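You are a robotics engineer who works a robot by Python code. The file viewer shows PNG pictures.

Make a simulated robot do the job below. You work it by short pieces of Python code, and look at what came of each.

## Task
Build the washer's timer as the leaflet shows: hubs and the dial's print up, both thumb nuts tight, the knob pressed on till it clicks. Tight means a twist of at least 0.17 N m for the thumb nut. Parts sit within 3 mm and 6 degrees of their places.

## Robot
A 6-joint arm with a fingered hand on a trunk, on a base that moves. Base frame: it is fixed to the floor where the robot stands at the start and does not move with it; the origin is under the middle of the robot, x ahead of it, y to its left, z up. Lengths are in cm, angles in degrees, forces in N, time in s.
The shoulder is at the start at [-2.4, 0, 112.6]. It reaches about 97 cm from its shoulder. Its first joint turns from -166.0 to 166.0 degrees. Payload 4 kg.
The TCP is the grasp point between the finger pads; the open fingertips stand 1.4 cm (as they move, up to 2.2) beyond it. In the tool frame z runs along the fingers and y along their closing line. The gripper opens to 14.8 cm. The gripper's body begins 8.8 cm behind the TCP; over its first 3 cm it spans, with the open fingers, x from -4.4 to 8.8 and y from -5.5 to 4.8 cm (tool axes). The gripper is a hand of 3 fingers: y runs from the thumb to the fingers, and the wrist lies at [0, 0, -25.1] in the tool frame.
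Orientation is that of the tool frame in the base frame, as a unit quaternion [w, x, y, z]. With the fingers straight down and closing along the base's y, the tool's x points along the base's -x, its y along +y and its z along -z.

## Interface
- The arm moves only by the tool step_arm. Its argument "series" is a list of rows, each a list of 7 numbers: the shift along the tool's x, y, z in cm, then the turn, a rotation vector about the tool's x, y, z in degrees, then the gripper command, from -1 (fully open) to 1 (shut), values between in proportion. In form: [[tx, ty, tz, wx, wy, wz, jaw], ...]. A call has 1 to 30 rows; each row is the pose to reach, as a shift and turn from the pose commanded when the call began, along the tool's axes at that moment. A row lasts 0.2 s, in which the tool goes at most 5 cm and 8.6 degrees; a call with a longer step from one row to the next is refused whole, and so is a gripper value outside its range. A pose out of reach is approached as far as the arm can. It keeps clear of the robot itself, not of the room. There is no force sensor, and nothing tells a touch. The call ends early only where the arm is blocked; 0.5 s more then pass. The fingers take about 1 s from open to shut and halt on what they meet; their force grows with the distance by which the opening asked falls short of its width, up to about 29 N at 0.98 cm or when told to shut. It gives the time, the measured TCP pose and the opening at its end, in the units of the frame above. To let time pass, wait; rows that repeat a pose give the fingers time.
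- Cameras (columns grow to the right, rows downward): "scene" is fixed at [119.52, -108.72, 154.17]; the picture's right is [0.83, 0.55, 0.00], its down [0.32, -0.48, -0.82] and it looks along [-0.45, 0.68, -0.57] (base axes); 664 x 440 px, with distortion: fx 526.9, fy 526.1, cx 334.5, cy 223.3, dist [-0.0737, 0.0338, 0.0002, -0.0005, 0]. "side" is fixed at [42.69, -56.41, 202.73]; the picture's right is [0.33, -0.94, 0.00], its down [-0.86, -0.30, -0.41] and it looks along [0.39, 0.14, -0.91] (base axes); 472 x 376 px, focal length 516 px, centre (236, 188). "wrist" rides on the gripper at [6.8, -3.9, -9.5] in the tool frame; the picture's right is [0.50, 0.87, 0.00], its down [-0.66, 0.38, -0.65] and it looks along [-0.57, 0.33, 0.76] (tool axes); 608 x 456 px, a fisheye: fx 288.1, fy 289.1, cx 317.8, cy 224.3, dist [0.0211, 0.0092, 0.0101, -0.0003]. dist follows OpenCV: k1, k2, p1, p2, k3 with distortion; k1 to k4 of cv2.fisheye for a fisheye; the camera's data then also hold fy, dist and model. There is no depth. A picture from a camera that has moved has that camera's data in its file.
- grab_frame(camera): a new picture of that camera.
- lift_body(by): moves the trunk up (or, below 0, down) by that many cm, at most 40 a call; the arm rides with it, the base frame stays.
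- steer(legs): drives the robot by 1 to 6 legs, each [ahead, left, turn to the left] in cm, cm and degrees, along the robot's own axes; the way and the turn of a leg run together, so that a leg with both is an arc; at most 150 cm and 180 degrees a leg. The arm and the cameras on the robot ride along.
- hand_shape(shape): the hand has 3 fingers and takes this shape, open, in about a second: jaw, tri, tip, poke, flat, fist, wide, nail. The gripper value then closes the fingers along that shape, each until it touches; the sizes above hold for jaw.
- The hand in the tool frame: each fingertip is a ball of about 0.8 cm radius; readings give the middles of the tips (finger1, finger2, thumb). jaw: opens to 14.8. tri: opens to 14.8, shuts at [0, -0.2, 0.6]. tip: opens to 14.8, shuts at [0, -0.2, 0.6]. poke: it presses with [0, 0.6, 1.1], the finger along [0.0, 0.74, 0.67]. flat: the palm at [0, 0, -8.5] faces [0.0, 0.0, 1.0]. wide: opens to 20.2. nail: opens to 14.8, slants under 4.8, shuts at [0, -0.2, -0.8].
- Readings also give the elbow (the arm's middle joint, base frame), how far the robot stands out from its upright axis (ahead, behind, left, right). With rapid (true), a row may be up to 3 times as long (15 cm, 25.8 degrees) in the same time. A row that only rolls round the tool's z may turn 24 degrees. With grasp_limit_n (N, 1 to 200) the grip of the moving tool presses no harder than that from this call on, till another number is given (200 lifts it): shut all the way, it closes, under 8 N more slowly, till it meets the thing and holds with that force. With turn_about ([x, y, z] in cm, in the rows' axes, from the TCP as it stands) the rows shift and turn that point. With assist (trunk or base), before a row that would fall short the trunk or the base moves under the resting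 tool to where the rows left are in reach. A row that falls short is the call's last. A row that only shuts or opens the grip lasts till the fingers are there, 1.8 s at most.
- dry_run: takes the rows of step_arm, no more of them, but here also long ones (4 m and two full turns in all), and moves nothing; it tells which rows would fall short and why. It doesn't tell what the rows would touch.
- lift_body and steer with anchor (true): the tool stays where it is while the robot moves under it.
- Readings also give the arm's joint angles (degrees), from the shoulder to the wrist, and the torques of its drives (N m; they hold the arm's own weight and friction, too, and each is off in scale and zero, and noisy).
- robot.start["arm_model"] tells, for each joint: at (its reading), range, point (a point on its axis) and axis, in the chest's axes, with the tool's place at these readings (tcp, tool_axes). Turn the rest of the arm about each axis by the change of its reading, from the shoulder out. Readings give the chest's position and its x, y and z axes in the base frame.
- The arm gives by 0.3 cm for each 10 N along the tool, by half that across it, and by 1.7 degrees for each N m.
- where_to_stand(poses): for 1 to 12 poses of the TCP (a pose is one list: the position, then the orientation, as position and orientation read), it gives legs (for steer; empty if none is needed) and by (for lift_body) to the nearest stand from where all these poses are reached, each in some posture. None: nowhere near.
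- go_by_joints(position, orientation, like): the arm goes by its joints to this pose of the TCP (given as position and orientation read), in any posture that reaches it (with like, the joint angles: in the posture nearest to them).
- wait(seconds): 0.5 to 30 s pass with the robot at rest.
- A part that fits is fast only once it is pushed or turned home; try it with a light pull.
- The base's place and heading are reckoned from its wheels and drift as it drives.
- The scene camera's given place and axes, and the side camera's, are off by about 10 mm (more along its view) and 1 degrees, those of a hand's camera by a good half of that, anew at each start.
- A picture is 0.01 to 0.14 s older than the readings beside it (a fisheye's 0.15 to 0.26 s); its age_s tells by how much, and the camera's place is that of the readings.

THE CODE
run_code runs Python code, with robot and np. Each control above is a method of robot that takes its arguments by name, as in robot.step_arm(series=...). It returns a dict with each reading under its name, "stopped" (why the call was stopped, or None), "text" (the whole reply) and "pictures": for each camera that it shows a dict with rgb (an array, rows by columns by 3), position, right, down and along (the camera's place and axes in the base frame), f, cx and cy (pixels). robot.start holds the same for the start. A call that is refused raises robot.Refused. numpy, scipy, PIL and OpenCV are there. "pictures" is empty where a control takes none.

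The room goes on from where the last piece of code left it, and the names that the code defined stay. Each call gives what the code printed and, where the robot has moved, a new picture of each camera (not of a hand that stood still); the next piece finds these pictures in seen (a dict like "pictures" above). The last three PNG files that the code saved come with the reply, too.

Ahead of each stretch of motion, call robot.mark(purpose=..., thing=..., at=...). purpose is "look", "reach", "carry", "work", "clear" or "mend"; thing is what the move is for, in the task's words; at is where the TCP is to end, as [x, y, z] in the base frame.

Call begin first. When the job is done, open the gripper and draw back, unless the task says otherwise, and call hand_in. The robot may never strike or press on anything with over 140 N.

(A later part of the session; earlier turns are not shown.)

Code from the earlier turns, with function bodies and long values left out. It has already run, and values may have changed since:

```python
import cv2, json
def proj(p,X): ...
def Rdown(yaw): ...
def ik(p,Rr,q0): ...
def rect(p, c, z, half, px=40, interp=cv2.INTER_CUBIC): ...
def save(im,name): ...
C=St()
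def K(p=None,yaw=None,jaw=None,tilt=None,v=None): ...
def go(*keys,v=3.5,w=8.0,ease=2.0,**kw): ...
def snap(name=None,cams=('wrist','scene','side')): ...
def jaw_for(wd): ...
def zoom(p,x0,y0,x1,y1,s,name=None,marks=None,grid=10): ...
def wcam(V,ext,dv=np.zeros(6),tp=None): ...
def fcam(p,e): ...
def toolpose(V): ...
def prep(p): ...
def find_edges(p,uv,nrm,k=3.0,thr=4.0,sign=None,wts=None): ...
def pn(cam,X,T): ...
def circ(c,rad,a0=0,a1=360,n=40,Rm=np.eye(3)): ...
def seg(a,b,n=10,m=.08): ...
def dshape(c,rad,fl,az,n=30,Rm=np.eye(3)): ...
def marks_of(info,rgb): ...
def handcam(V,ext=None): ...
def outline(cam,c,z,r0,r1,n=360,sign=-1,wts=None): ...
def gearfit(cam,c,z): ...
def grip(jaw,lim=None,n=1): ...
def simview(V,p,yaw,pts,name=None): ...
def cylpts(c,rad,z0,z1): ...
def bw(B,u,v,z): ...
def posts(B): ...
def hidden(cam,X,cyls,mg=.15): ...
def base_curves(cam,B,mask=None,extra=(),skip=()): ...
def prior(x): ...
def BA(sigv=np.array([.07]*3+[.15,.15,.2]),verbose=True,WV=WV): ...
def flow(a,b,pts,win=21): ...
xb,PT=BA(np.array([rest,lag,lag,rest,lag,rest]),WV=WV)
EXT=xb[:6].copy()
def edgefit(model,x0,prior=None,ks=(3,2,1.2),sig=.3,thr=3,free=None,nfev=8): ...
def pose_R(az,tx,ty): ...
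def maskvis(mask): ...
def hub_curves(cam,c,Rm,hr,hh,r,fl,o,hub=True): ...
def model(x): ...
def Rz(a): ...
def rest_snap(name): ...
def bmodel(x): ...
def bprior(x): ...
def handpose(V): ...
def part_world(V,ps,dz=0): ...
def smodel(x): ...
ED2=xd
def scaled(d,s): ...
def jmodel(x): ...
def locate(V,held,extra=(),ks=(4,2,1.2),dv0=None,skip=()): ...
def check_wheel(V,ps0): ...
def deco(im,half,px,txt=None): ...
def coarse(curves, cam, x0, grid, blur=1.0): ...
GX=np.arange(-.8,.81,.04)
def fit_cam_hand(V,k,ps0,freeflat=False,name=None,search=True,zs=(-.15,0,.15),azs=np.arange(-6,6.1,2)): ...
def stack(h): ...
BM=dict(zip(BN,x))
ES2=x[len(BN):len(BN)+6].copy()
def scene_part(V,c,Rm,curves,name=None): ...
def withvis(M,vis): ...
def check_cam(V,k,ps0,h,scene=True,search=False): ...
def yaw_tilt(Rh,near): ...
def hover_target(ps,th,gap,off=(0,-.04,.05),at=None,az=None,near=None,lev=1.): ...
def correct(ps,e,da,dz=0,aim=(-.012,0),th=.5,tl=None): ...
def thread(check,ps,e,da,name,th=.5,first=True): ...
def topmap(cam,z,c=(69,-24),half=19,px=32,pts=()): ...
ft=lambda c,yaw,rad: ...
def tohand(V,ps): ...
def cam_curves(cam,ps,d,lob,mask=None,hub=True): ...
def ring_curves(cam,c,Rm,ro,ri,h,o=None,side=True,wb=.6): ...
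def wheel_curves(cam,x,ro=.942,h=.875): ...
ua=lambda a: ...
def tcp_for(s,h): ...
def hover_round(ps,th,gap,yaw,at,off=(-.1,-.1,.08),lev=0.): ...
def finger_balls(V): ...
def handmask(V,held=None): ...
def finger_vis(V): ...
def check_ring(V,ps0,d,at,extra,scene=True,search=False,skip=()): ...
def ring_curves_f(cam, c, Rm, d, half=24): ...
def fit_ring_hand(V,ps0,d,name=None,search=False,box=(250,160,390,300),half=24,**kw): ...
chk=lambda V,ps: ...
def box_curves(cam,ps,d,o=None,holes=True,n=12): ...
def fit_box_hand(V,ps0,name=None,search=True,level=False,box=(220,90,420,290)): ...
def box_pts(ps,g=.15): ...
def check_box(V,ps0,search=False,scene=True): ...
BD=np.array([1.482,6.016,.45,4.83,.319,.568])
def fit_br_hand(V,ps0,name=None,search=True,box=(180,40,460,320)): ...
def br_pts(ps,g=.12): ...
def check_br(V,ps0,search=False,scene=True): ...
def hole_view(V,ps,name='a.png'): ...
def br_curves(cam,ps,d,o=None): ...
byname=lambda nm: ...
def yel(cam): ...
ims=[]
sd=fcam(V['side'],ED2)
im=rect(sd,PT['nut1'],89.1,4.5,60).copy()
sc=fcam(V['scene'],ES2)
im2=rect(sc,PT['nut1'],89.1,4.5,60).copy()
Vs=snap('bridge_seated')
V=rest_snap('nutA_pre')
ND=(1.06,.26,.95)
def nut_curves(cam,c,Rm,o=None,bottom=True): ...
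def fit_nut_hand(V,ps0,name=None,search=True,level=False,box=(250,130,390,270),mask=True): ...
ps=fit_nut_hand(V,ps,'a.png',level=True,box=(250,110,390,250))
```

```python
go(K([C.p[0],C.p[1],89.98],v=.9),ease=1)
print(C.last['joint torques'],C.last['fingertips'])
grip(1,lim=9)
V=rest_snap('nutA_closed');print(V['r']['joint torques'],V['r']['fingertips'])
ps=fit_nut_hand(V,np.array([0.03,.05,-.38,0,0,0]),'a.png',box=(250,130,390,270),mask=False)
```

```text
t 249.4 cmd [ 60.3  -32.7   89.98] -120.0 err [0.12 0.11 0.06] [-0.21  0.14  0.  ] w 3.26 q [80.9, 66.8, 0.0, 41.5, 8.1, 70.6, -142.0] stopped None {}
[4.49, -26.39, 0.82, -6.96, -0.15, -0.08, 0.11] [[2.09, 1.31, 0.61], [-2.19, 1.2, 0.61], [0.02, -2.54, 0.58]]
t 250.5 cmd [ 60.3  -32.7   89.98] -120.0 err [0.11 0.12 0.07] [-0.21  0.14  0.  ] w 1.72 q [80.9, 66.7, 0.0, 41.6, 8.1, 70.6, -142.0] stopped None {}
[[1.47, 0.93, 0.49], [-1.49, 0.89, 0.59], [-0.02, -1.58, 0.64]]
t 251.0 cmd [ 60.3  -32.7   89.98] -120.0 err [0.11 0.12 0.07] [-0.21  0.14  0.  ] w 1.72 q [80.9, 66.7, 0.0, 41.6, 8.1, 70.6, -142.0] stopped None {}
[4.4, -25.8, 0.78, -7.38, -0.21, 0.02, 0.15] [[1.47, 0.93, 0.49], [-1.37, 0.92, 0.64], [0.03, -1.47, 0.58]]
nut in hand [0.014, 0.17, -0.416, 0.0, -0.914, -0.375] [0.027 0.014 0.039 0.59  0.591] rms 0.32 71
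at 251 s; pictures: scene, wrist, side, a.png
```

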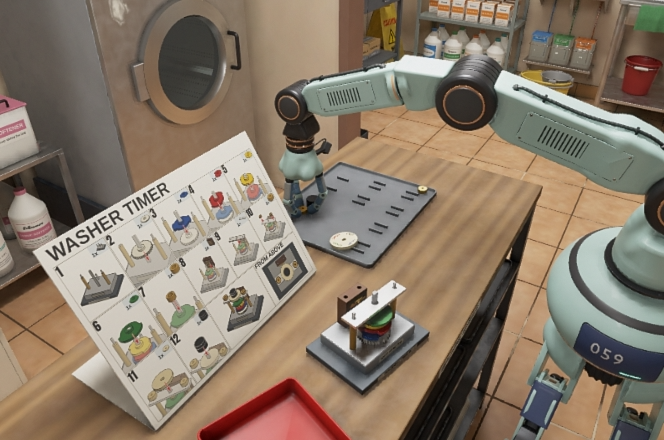

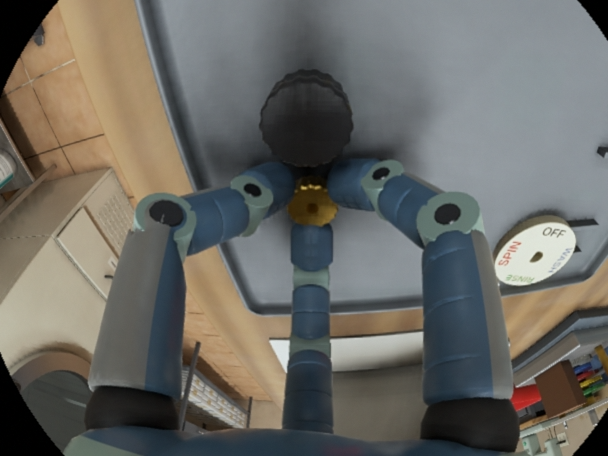

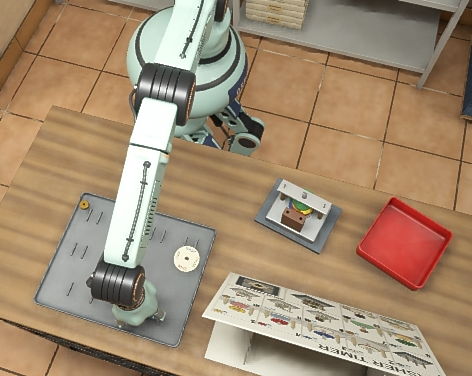

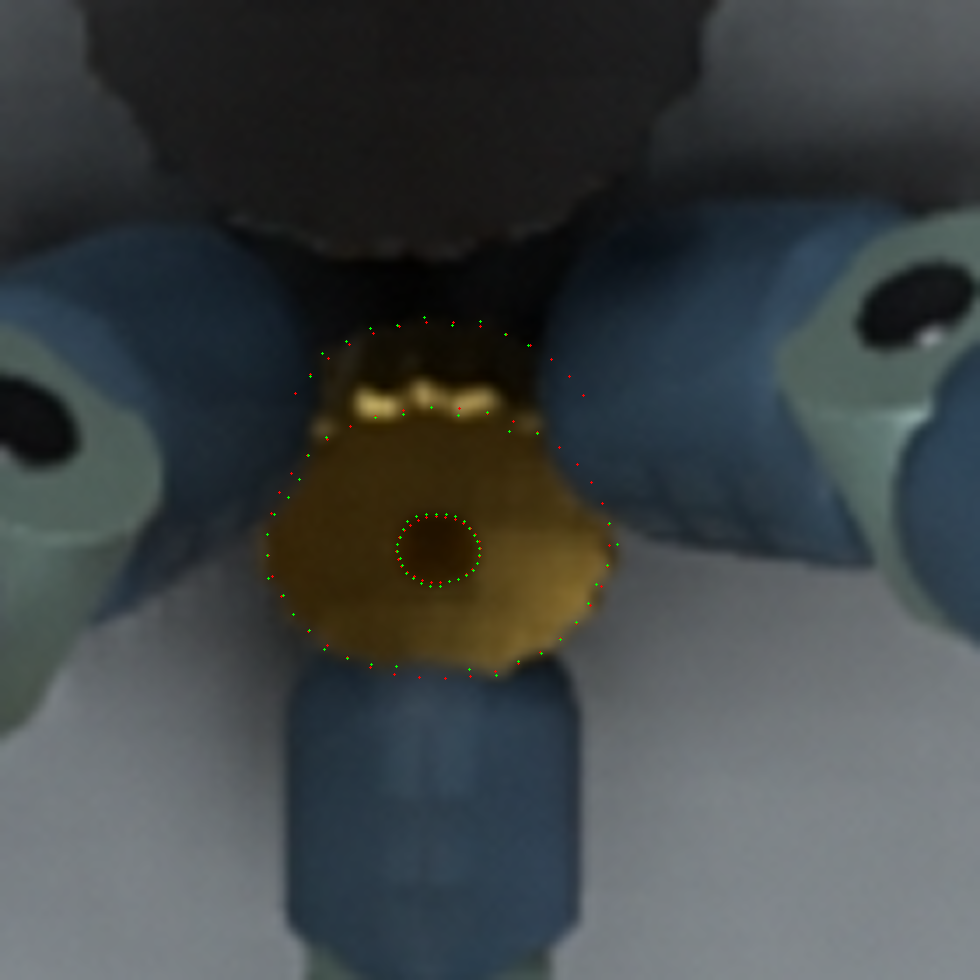

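```python
Vb=byname('bridge_seated')
def box_hidden(cam,X,c,az,hx,hy,z0,z1):
    Rm=pose_R(az,0,0);o=(cam['position']-c)@Rm;P=(np.atleast_2d(X)-c)@Rm;d=o-P
    lo=np.array([-hx,-hy,z0]);hi=np.array([hx,hy,z1])
    with np.errstate(divide='ignore',invalid='ignore'):
        t1=(lo-P)/d;t2=(hi-P)/d
    tn=np.minimum(t1,t2).max(1);tf=np.maximum(t1,t2).min(1)
    return (tf>np.maximum(tn,1e-3))&(tn<1)
BRW=np.r_[bw(BM,0,0,6.6),BM['al'],0,0]
def asm_hidden(cam,X,bridge=True):
    h=box_hidden(cam,X,bw(BM,BM['qu'],0,0),BM['al'],1.15,2.65,0,5.85)
    if bridge: h|=box_hidden(cam,X,bw(BM,0,0,0),BM['al'],1.6,6.15,6.1,6.58)
    return h
def base2_curves(cam,mask,extra,brw=None):
    M=[(c_,X,T,dict(o,vis=(lambda cam,X,uv,o=o:o['vis'](cam,X,uv)&~asm_hidden(cam,X)))) for c_,X,T,o in base_curves(cam,BM,mask,extra,skip=(2,5))]
    return M
cam=wcam(Vb,EXT,tp=Vb['tp']);m=handmask(Vb)
dv,inf=edgefit(lambda d:base2_curves(wcam(Vb,EXT,d,Vb['tp']),m,stack(6.05)),np.zeros(6),lambda d:d/np.array([.1,.1,.1,.2,.2,.3]),ks=(4,2,1.2));print(dv.round(2),inf['rms'],inf['n'])
Vb['dv']=dv;cam=wcam(Vb,EXT,dv,Vb['tp']);sc=fcam(V['scene'],ES2)
x,i2=edgefit(lambda x:br_curves(cam,x,BD,dict(vis=maskvis(m)))+br_curves(sc,x,BD)[:4],BRW,lambda x:x[4:]/.3,ks=(2.5,1.5,1.2),thr=2);print('bridge world',(x-BRW).round(3),i2['sd'].round(3),i2['rms'])
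mk=lambda c_:[(proj(c_,circ(bw(BM,BM['pu'],s*BM['pv'],7.75),.2,n=12)[0]),(255,0,255)) for s in(1,-1)]
zoom(Vb['wrist'],220,20,420,250,5,'a.png',marks_of(inf,Vb['wrist']['rgb'])+marks_of(i2,Vb['wrist']['rgb'])+mk(cam))
zoom(V['scene'],335,275,415,335,14,'b.png',marks_of(i2,V['scene']['rgb'])+mk(sc))
```

```text
[-0.1  -0.07  0.09 -0.26  0.27  0.24] 0.15768414464885896 129
bridge world [0.056 0.045 0.121 0.037 0.062 0.205] [0.003 0.006 0.014 0.046 0.128 0.258] 0.12175176545081967
at 251 s; pictures: a.png, b.png
```

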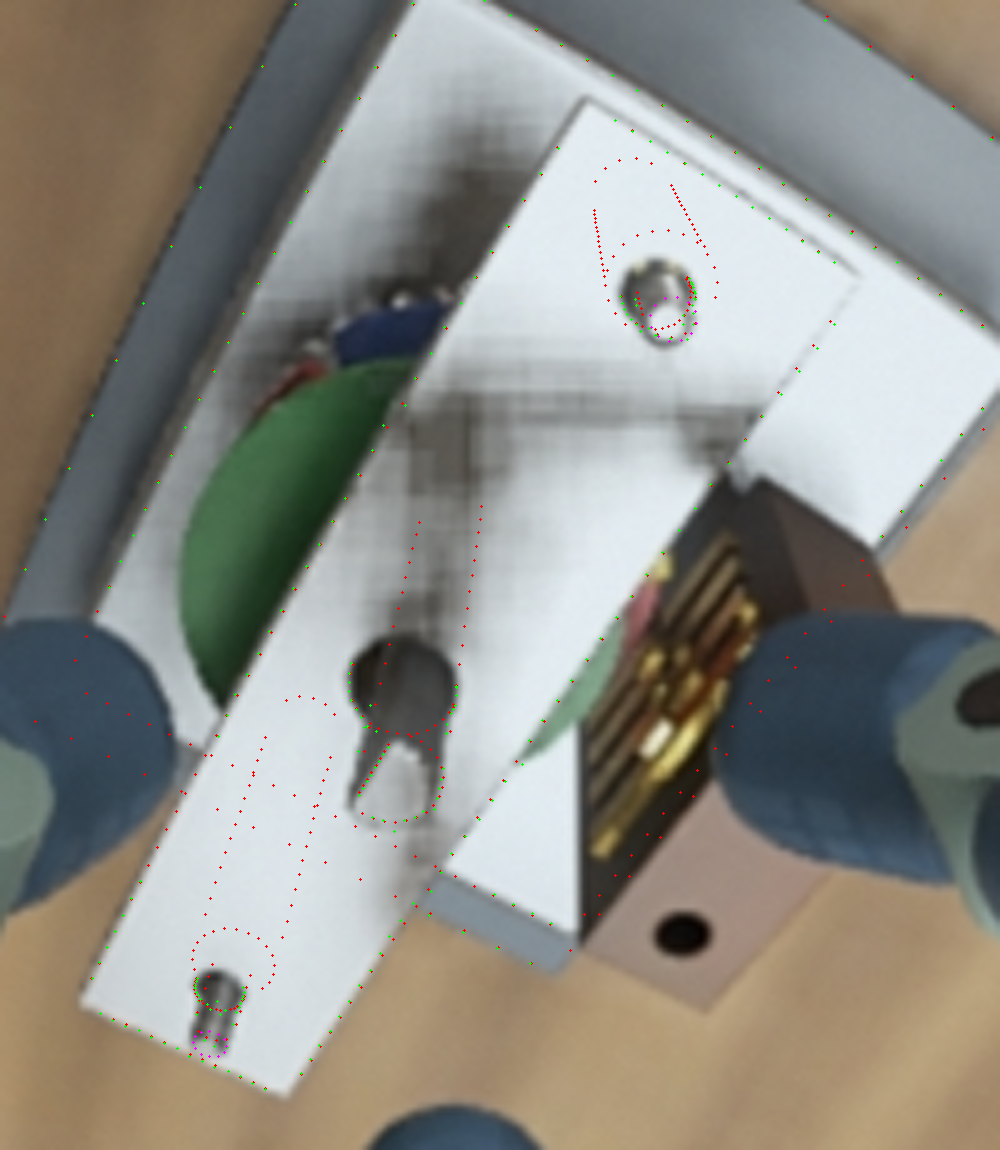

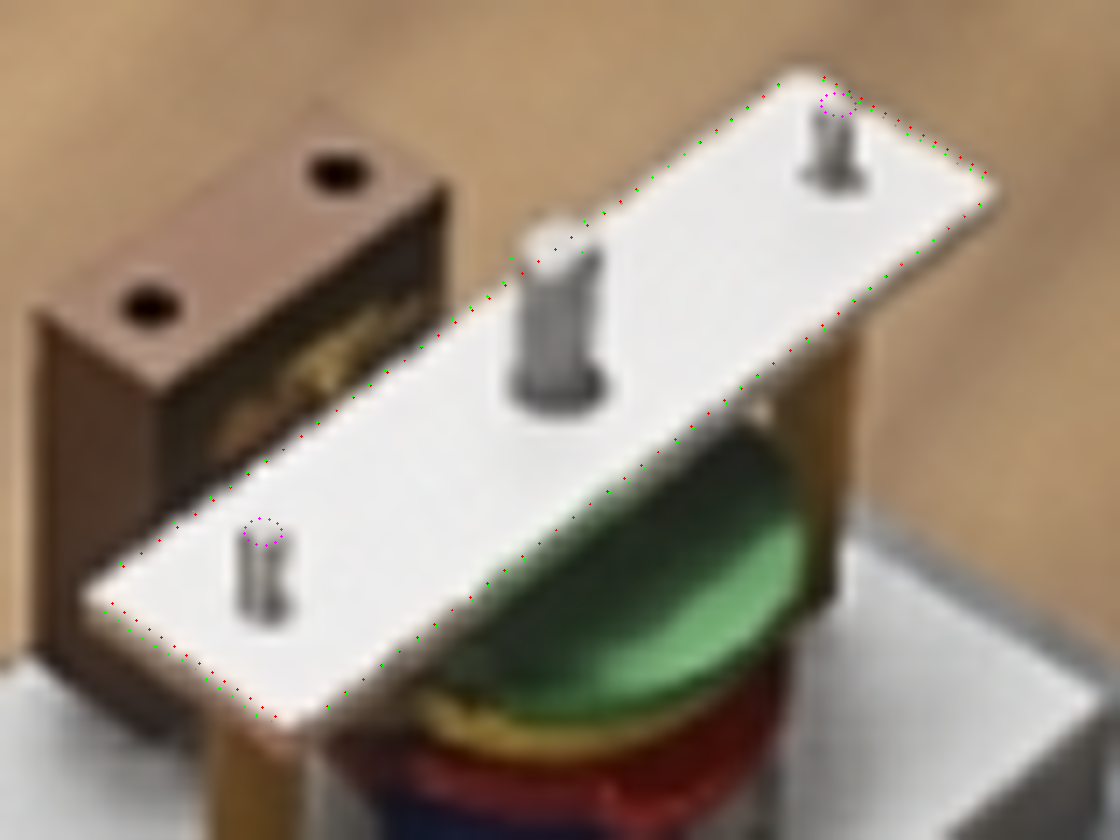

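```python
BM['sh']=7.6
STUD={s:bw(BM,BM['pu'],s*BM['pv'],7.8) for s in(1,-1)}
BRW=np.r_[bw(BM,0,0,6.66)+[.02,.02,0],BM['al'],0,0]
ps=np.array([0.02,.16,-.40,0,0,0])
ph=hover_round(ps,1.3,.45,-64,STUD[-1],off=(0,-.05,.1));print(ph,ik(ph,Rdown(-64),[45,26,0,94,7,55,-160]))
robot.mark(purpose='carry',thing='thumb nut',at=(ph-[0,0,.7]).round(2).tolist())
go(K([60.5,-32.7,92.0],v=.9),K([66,-34.5,97],-113),K([84,-46,103],-82),K(ph+[-.8,.8,1.6],-64),K(ph,v=.8))
V=rest_snap('nutA_hover')
def locate2(V,held,extra=(),ks=(4,2,1.2),hidebr=()):
    m=V['mask']=handmask(V,held)
    def mdl(d):
        cam=wcam(V,EXT,d,V['tp'])
        vis=lambda c_,X,uv:maskvis(m)(c_,X,uv)&~hidden(c_,X,list(extra)+[posts(BM)[i] for i in(1,4,6)])
        return base2_curves(cam,m,stack(6.05)+list(extra))+[(c_,X,T,dict(o,w=.35)) for c_,X,T,o in br_curves(cam,BRW,BD,dict(vis=vis))[:4]]
    dv,inf=edgefit(mdl,np.zeros(6),lambda d:d/np.array([.1,.1,.1,.2,.2,.3]),ks=ks)
    V['dv']=dv;V['binfo']=inf;print('dv',dv.round(2),inf['sd'].round(2),'rms',round(inf['rms'],3),inf['n'],'hand-cmd',(handpose(V)[0]-V['p']).round(3),(handpose(V)[1]*(V['R']*Rdown(0).inv()).inv()).as_rotvec(degrees=True).round(2));return inf
def check_nut(V,ps0,at,extra=(),search=False,scene=True):
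    ps=fit_nut_hand(V,ps0,'c.png',search=search,mask=False)
    locate2(V,[cylpts(ps[:2],1.25,ps[2]-1.1,ps[2]+.1)],extra)
    c,az,tl,Rm=part_world(V,ps,-1.3);e=c-at;print('bottom - stud top',e.round(3),'tilt',tl.round(2),'tau',V['r']['joint torques'],V['r']['fingertips'])
    if scene:
        vis=finger_vis(V)
        def cv(cam,c):
            M=nut_curves(cam,c,Rm.as_matrix());dd=cam['position']-c;a=np.degrees(np.arctan2(dd[1],dd[0]))
            for s in (90,-90): M.append((cam,*seg(c+1.1*ua(a+s),c+1.1*ua(a+s)-[0,0,.95],6,.15),{}))
            return withvis(M,vis)
        try: scene_part(V,part_world(V,ps)[0],Rm,cv,'b.png')
        except Exception as ex: print('scene fail',ex)
    zoom(V['wrist'],130,0,450,320,3,'a.png',marks_of(V['binfo'],V['wrist']['rgb']))
    return ps,e,0.,tl
ps,e,da,tl=check_nut(V,ps,STUD[-1],search=True)
```

```text
[ 93.98582263 -61.67419812 101.20313063] (array([  42.7174984 ,   27.96446515,    0.        ,   88.95564133,
          6.07482803,   57.64030343, -160.21150458]), np.float64(6.051266139851596e-10))
t 255.6 cmd [ 93.99 -61.67 101.2 ] -64.0 err [-0.09 -0.17  0.07] [-0.26  0.02 -0.27] w 1.72 q [42.7, 27.8, 0.0, 89.0, 6.2, 57.5, -160.1] stopped None {}
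t 256.1 cmd [ 93.99 -61.67 101.2 ] -64.0 err [-0.09 -0.16  0.09] [-0.29  0.18 -0.27] w 1.72 q [42.7, 27.8, 0.0, 89.0, 6.2, 57.5, -160.1] stopped None {}
nut in hand [-0.062, 0.121, -0.262, 0.0, -0.174, 0.997] [0.03  0.016 0.043 0.651 0.61 ] rms 0.314 67
dv [-0.17 -0.03 -0.    0.23 -0.3   0.19] [0.01 0.01 0.01 0.04 0.07 0.05] rms 0.139 208 hand-cmd [-0.176 -0.178  0.068] [-0.   -0.21 -0.02]
bottom - stud top [-0.255 -0.053  0.556] tilt [ 0.38 -0.82] tau [2.39, -19.0, 0.68, -6.85, -0.18, 0.02, 0.13] [[1.47, 0.93, 0.49], [-1.44, 0.94, 0.66], [0.03, -1.47, 0.58]]
scene says: right 0.027 down 0.128 rms 0.14
at 256 s; pictures: scene, wrist, side, c.png, b.png, a.png
```

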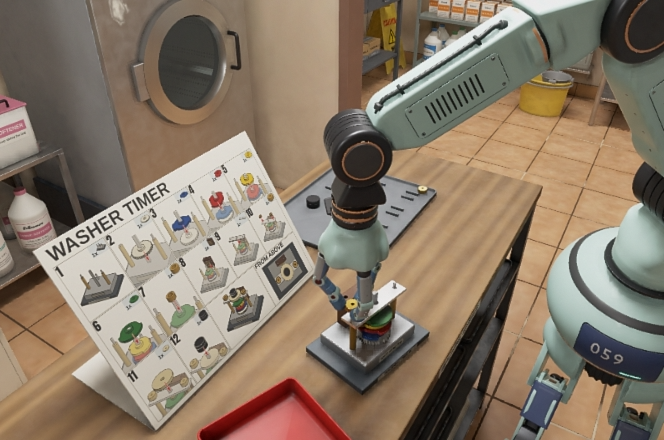

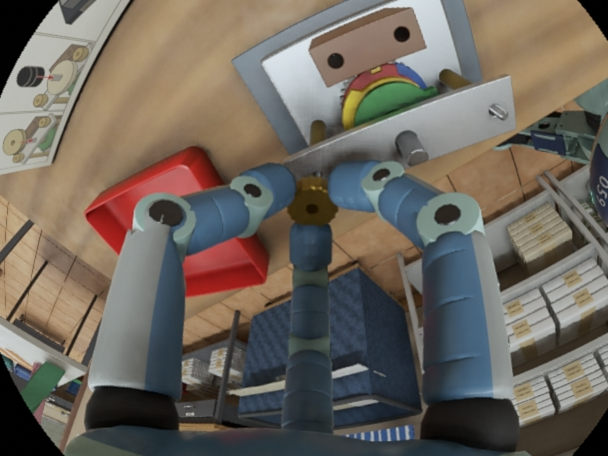

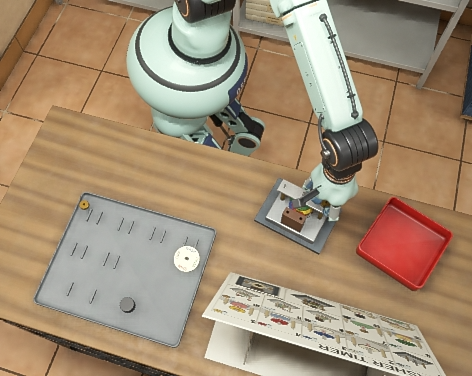

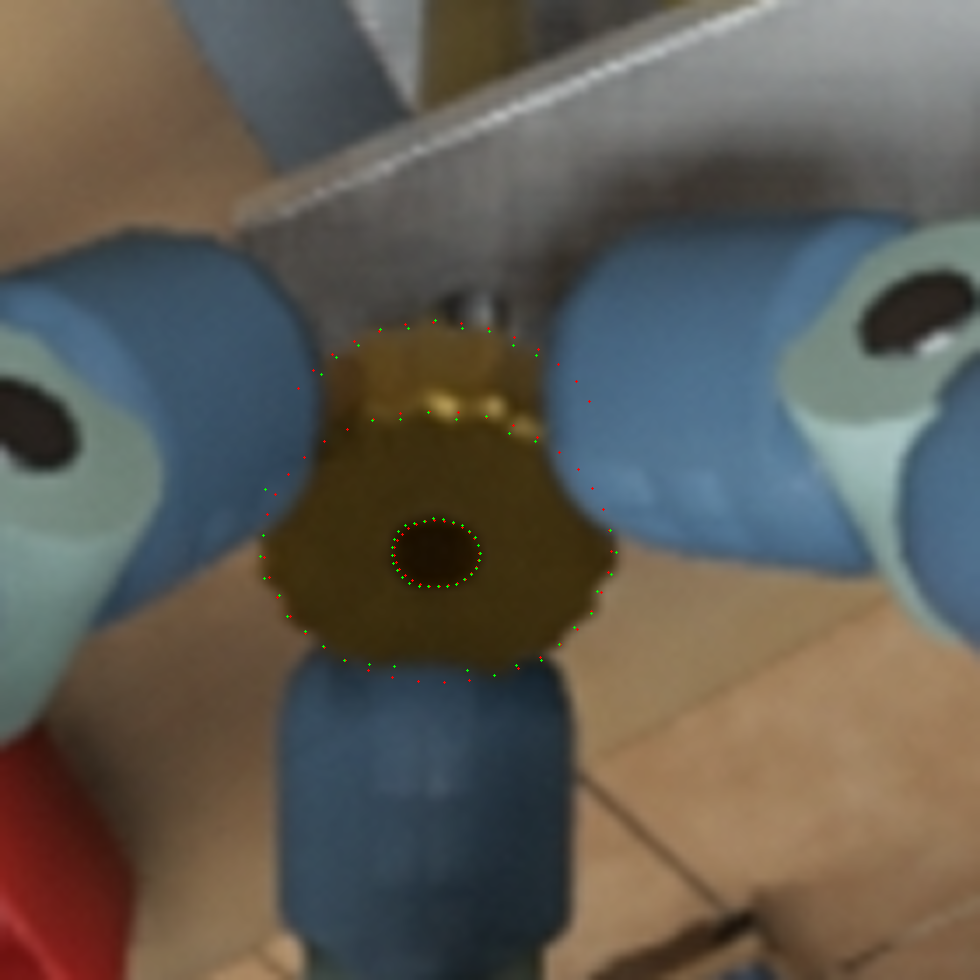

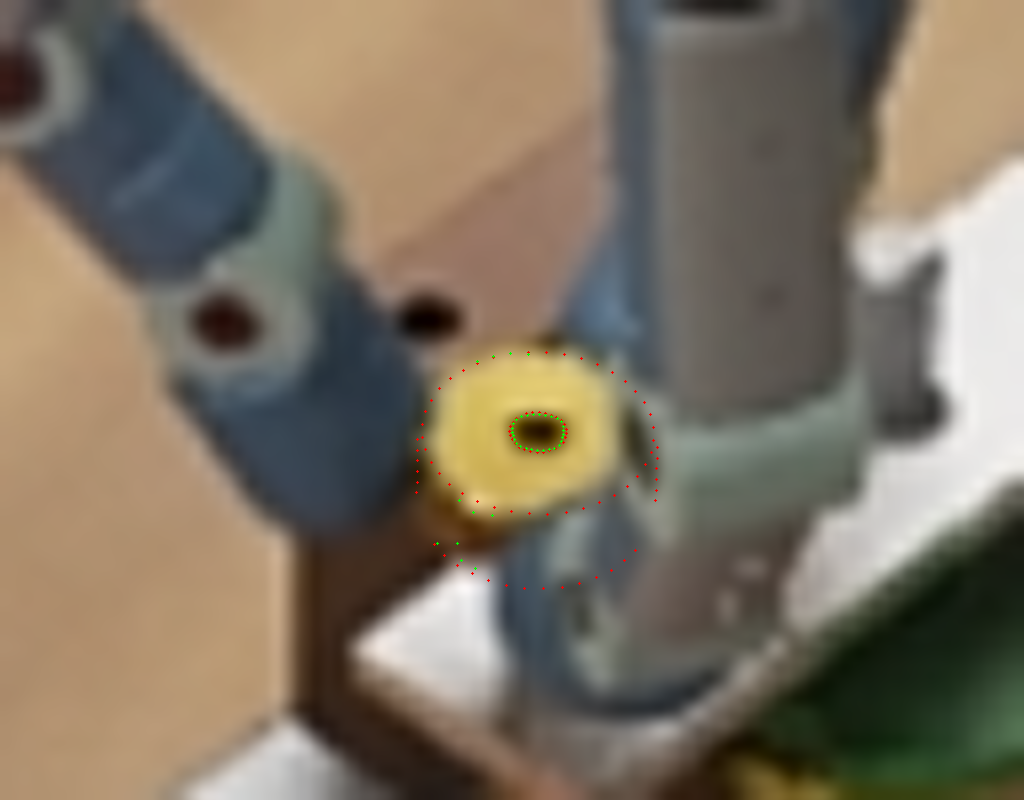

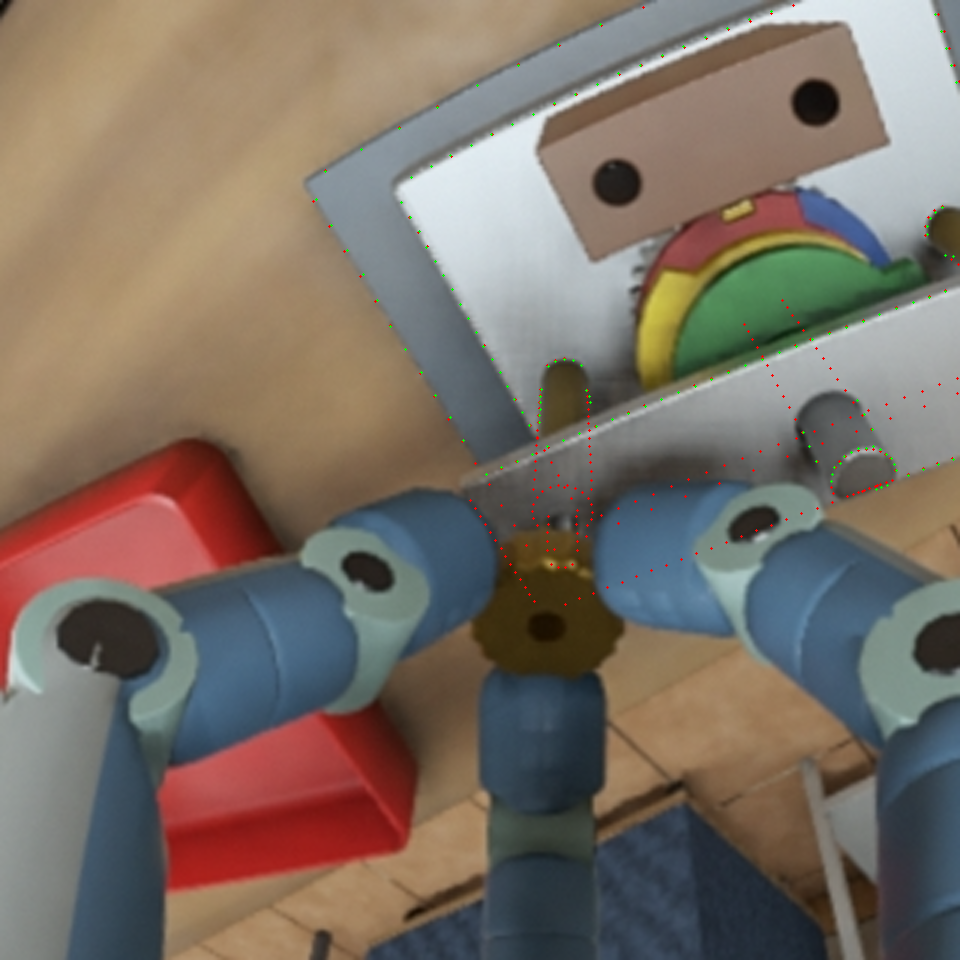

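```python
ND=(1.10,.265,.95)
def nut_tri(V,guess,name='b.png'):
    # hole centre of the nut's top face from wrist + scene pictures
    cw=wcam(V,EXT,V['dv'],V['tp']);sc_=fcam(V['scene'],ES2);sc_['position']=sc_['position']-.02*sc_['right']-.0*sc_['down']
    x,inf=edgefit(lambda x:[(cw,*circ(x,ND[1],0,360,24),{}),(sc_,*circ(x,ND[1],0,360,16),{})],guess,lambda x:(x-guess)/.3,ks=(2,1.5,1.),thr=1.5)
    u,v=proj(sc_,x).astype(int);zoom(V['scene'],u-32,v-25,u+32,v+25,16,name,marks_of(inf,V['scene']['rgb']));return x,inf
def check_nut(V,ps0,at,extra=(),search=False,zfix=None):
    h=handcam(V);cv=lambda x:nut_curves(h,x[:3],pose_R(0,x[3],x[4]));p0=np.r_[ps0[:3],ps0[4:6]]
    x0=coarse(cv,h,p0,{0:GX[12:29],1:GX[12:29]}) if search else p0
    x,inf=edgefit(cv,x0,lambda x:np.r_[(x[3:5]-p0[3:5])/2,(x[2]-p0[2])/(zfix or .1)],ks=(2,1.5,1.2),thr=1.5)
    ps=np.r_[x[:3],0,x[3:]];print('nut in hand',ps.round(3).tolist(),'rms',round(inf['rms'],3));zoom(V['wrist'],250,130,390,270,7,'c.png',marks_of(inf,V['wrist']['rgb']))
    locate2(V,[cylpts(ps[:2],1.25,ps[2]-1.1,ps[2]+.1)],extra)
    c,az,tl,Rm=part_world(V,ps,-1.3);e=c-at;print('bottom - stud top',e.round(3),'tilt',tl.round(2),'tau',V['r']['joint torques'],V['r']['fingertips'])
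    try:
        xt,i3=nut_tri(V,part_world(V,ps)[0]);print('  two-camera: top -1.3 - stud top',(xt-[0,0,1.3]-at).round(3),'sd',i3['sd'].round(3),round(i3['rms'],2))
    except Exception as ex: print('scene fail',ex)
    zoom(V['wrist'],130,0,450,320,3,'a.png',marks_of(V['binfo'],V['wrist']['rgb']))
    return ps,e,0.,tl
ps,e,da,tl=check_nut(V,np.array([.02,.17,-.39,0,0,0]),STUD[-1],zfix=.02)
p,yaw,tilt=correct(ps,e,0,-(e[2]-.08),aim=(0,0),th=1.3)
go(K(p,yaw,v=.2),ease=1)
V=rest_snap('nutA_hover2');ps,e,da,tl=check_nut(V,ps,STUD[-1],zfix=.02)
```

```text
nut in hand [0.032, 0.168, -0.398, 0.0, -0.608, 2.549] rms 0.383
dv [-0.17 -0.03 -0.    0.23 -0.3   0.19] [0.01 0.01 0.01 0.04 0.07 0.05] rms 0.139 208 hand-cmd [-0.176 -0.178  0.068] [-0.   -0.21 -0.02]
bottom - stud top [-0.194 -0.089  0.421] tilt [ 1.45 -2.02] tau [2.39, -19.0, 0.68, -6.85, -0.18, 0.02, 0.13] [[1.47, 0.93, 0.49], [-1.44, 0.94, 0.66], [0.03, -1.47, 0.58]]
  two-camera: top -1.3 - stud top [-0.189 -0.123  0.458] sd [0.008 0.007 0.012] 0.14
t 257.3 cmd [ 94.18 -61.58 100.86] -64.0 err [ 0.01 -0.14 -0.03] [-0.29  0.18 -0.27] w 1.72 q [42.5, 27.8, 0.0, 89.6, 6.2, 56.9, -160.0] stopped None {}
t 257.8 cmd [ 94.18 -61.58 100.86] -64.0 err [-0.02 -0.1  -0.03] [-0.29  0.18 -0.27] w 1.72 q [42.6, 27.8, 0.0, 89.7, 6.2, 56.9, -160.0] stopped None {}
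nut in hand [0.052, 0.132, -0.406, 0.0, -1.326, 3.306] rms 0.426
dv [-0.18 -0.05  0.04  0.13 -0.26  0.16] [0.01 0.01 0.01 0.06 0.07 0.06] rms 0.136 191 hand-cmd [-0.162 -0.171  0.063] [-0.13 -0.22 -0.07]
bottom - stud top [-0.032 -0.023  0.068] tilt [ 2.42 -2.26] tau [2.68, -18.91, 0.83, -6.61, -0.21, 0.01, 0.14] [[1.49, 0.77, 0.49], [-1.41, 0.88, 0.53], [-0.05, -1.6, 0.6]]
  two-camera: top -1.3 - stud top [-0.017 -0.049  0.103] sd [0.008 0.007 0.012] 0.16
at 258 s; pictures: scene, wrist, side, c.png, b.png, a.png
```

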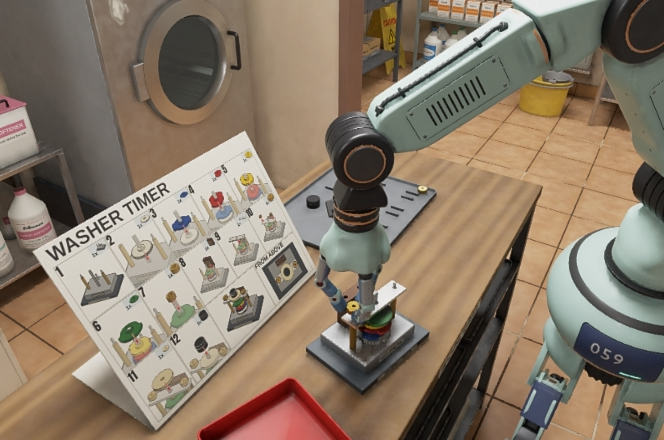

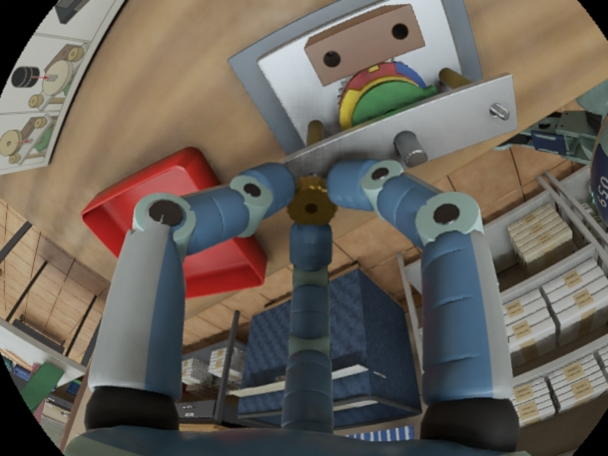

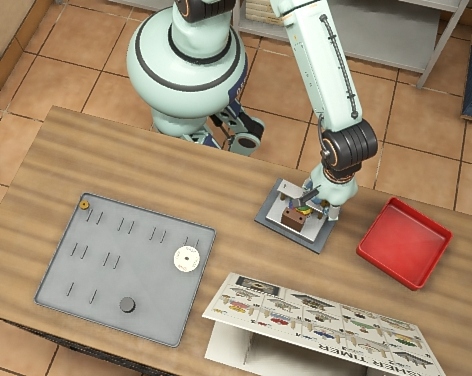

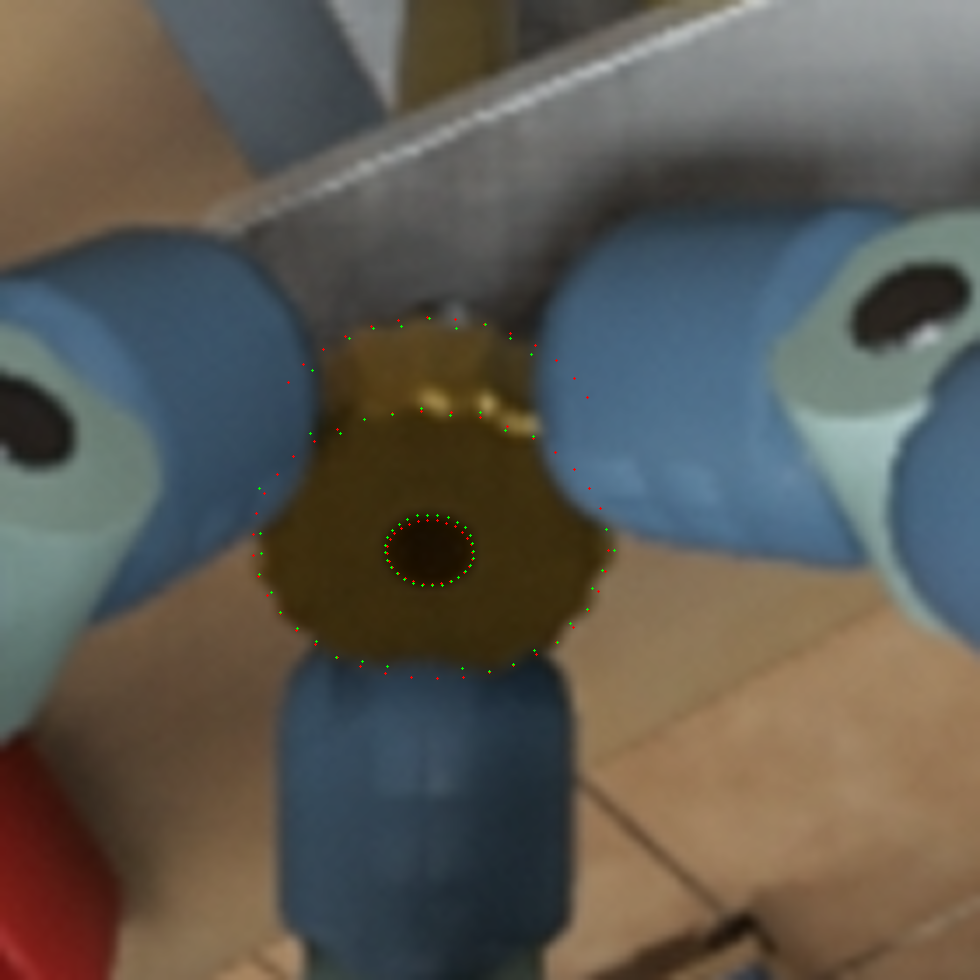

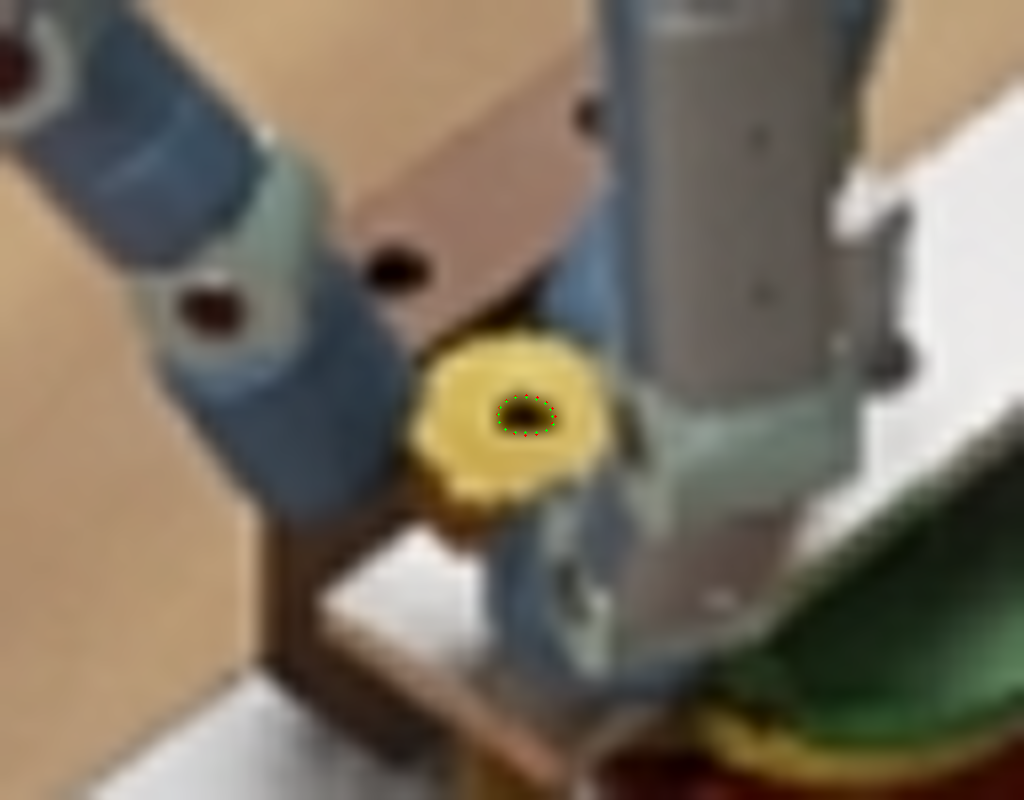

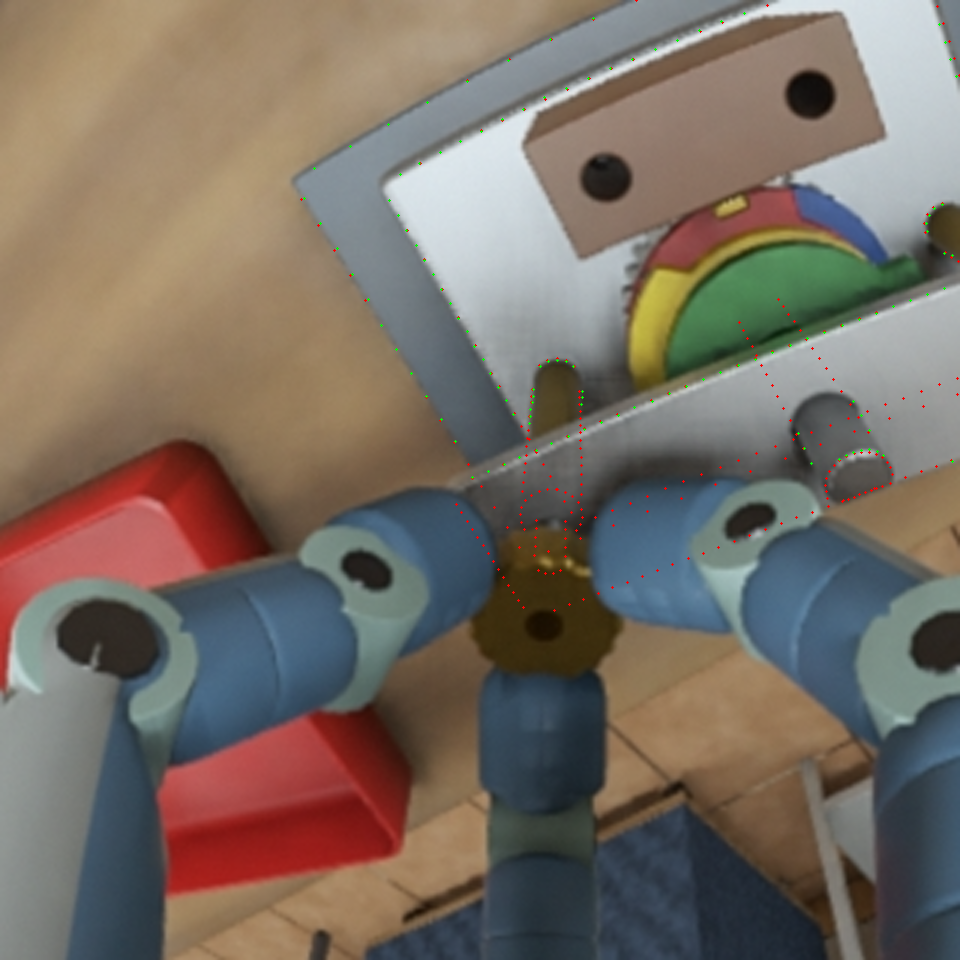

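```python
go(K(C.p+[.01,.03,-.36],v=.15),ease=1)
V=rest_snap('nutA_try');ps[4:]=0;ps,e,da,tl=check_nut(V,ps,STUD[-1],zfix=.1)
```

```text
t 258.7 cmd [ 94.19 -61.55 100.5 ] -64.0 err [ 0.07 -0.01  0.12] [-0.29  0.18 -0.27] w 1.72 q [42.6, 27.9, 0.0, 90.2, 6.3, 56.2, -160.1] stopped None {}
t 259.2 cmd [ 94.19 -61.55 100.5 ] -64.0 err [0.07 0.   0.12] [-0.29  0.18 -0.27] w 1.72 q [42.6, 27.9, 0.0, 90.2, 6.3, 56.2, -160.1] stopped None {}
nut in hand [0.1, 0.145, -0.463, 0.0, -1.743, 1.233] rms 0.367
dv [-0.   -0.05 -0.04  0.34  0.77  0.04] [0.01 0.01 0.01 0.05 0.07 0.06] rms 0.178 170 hand-cmd [ 0.05  -0.105  0.069] [ 0.11  0.86 -0.17]
bottom - stud top [ 0.202 -0.003 -0.346] tilt [ 2.96 -0.46] tau [2.72, -18.75, 0.88, -6.45, -0.2, 0.07, 0.13] [[1.47, 0.92, 0.53], [-1.5, 0.78, 0.62], [-0.05, -1.6, 0.6]]
  two-camera: top -1.3 - stud top [ 0.177  0.048 -0.218] sd [0.009 0.008 0.015] 0.17
at 259 s; pictures: scene, wrist, side, c.png, b.png, a.png
```

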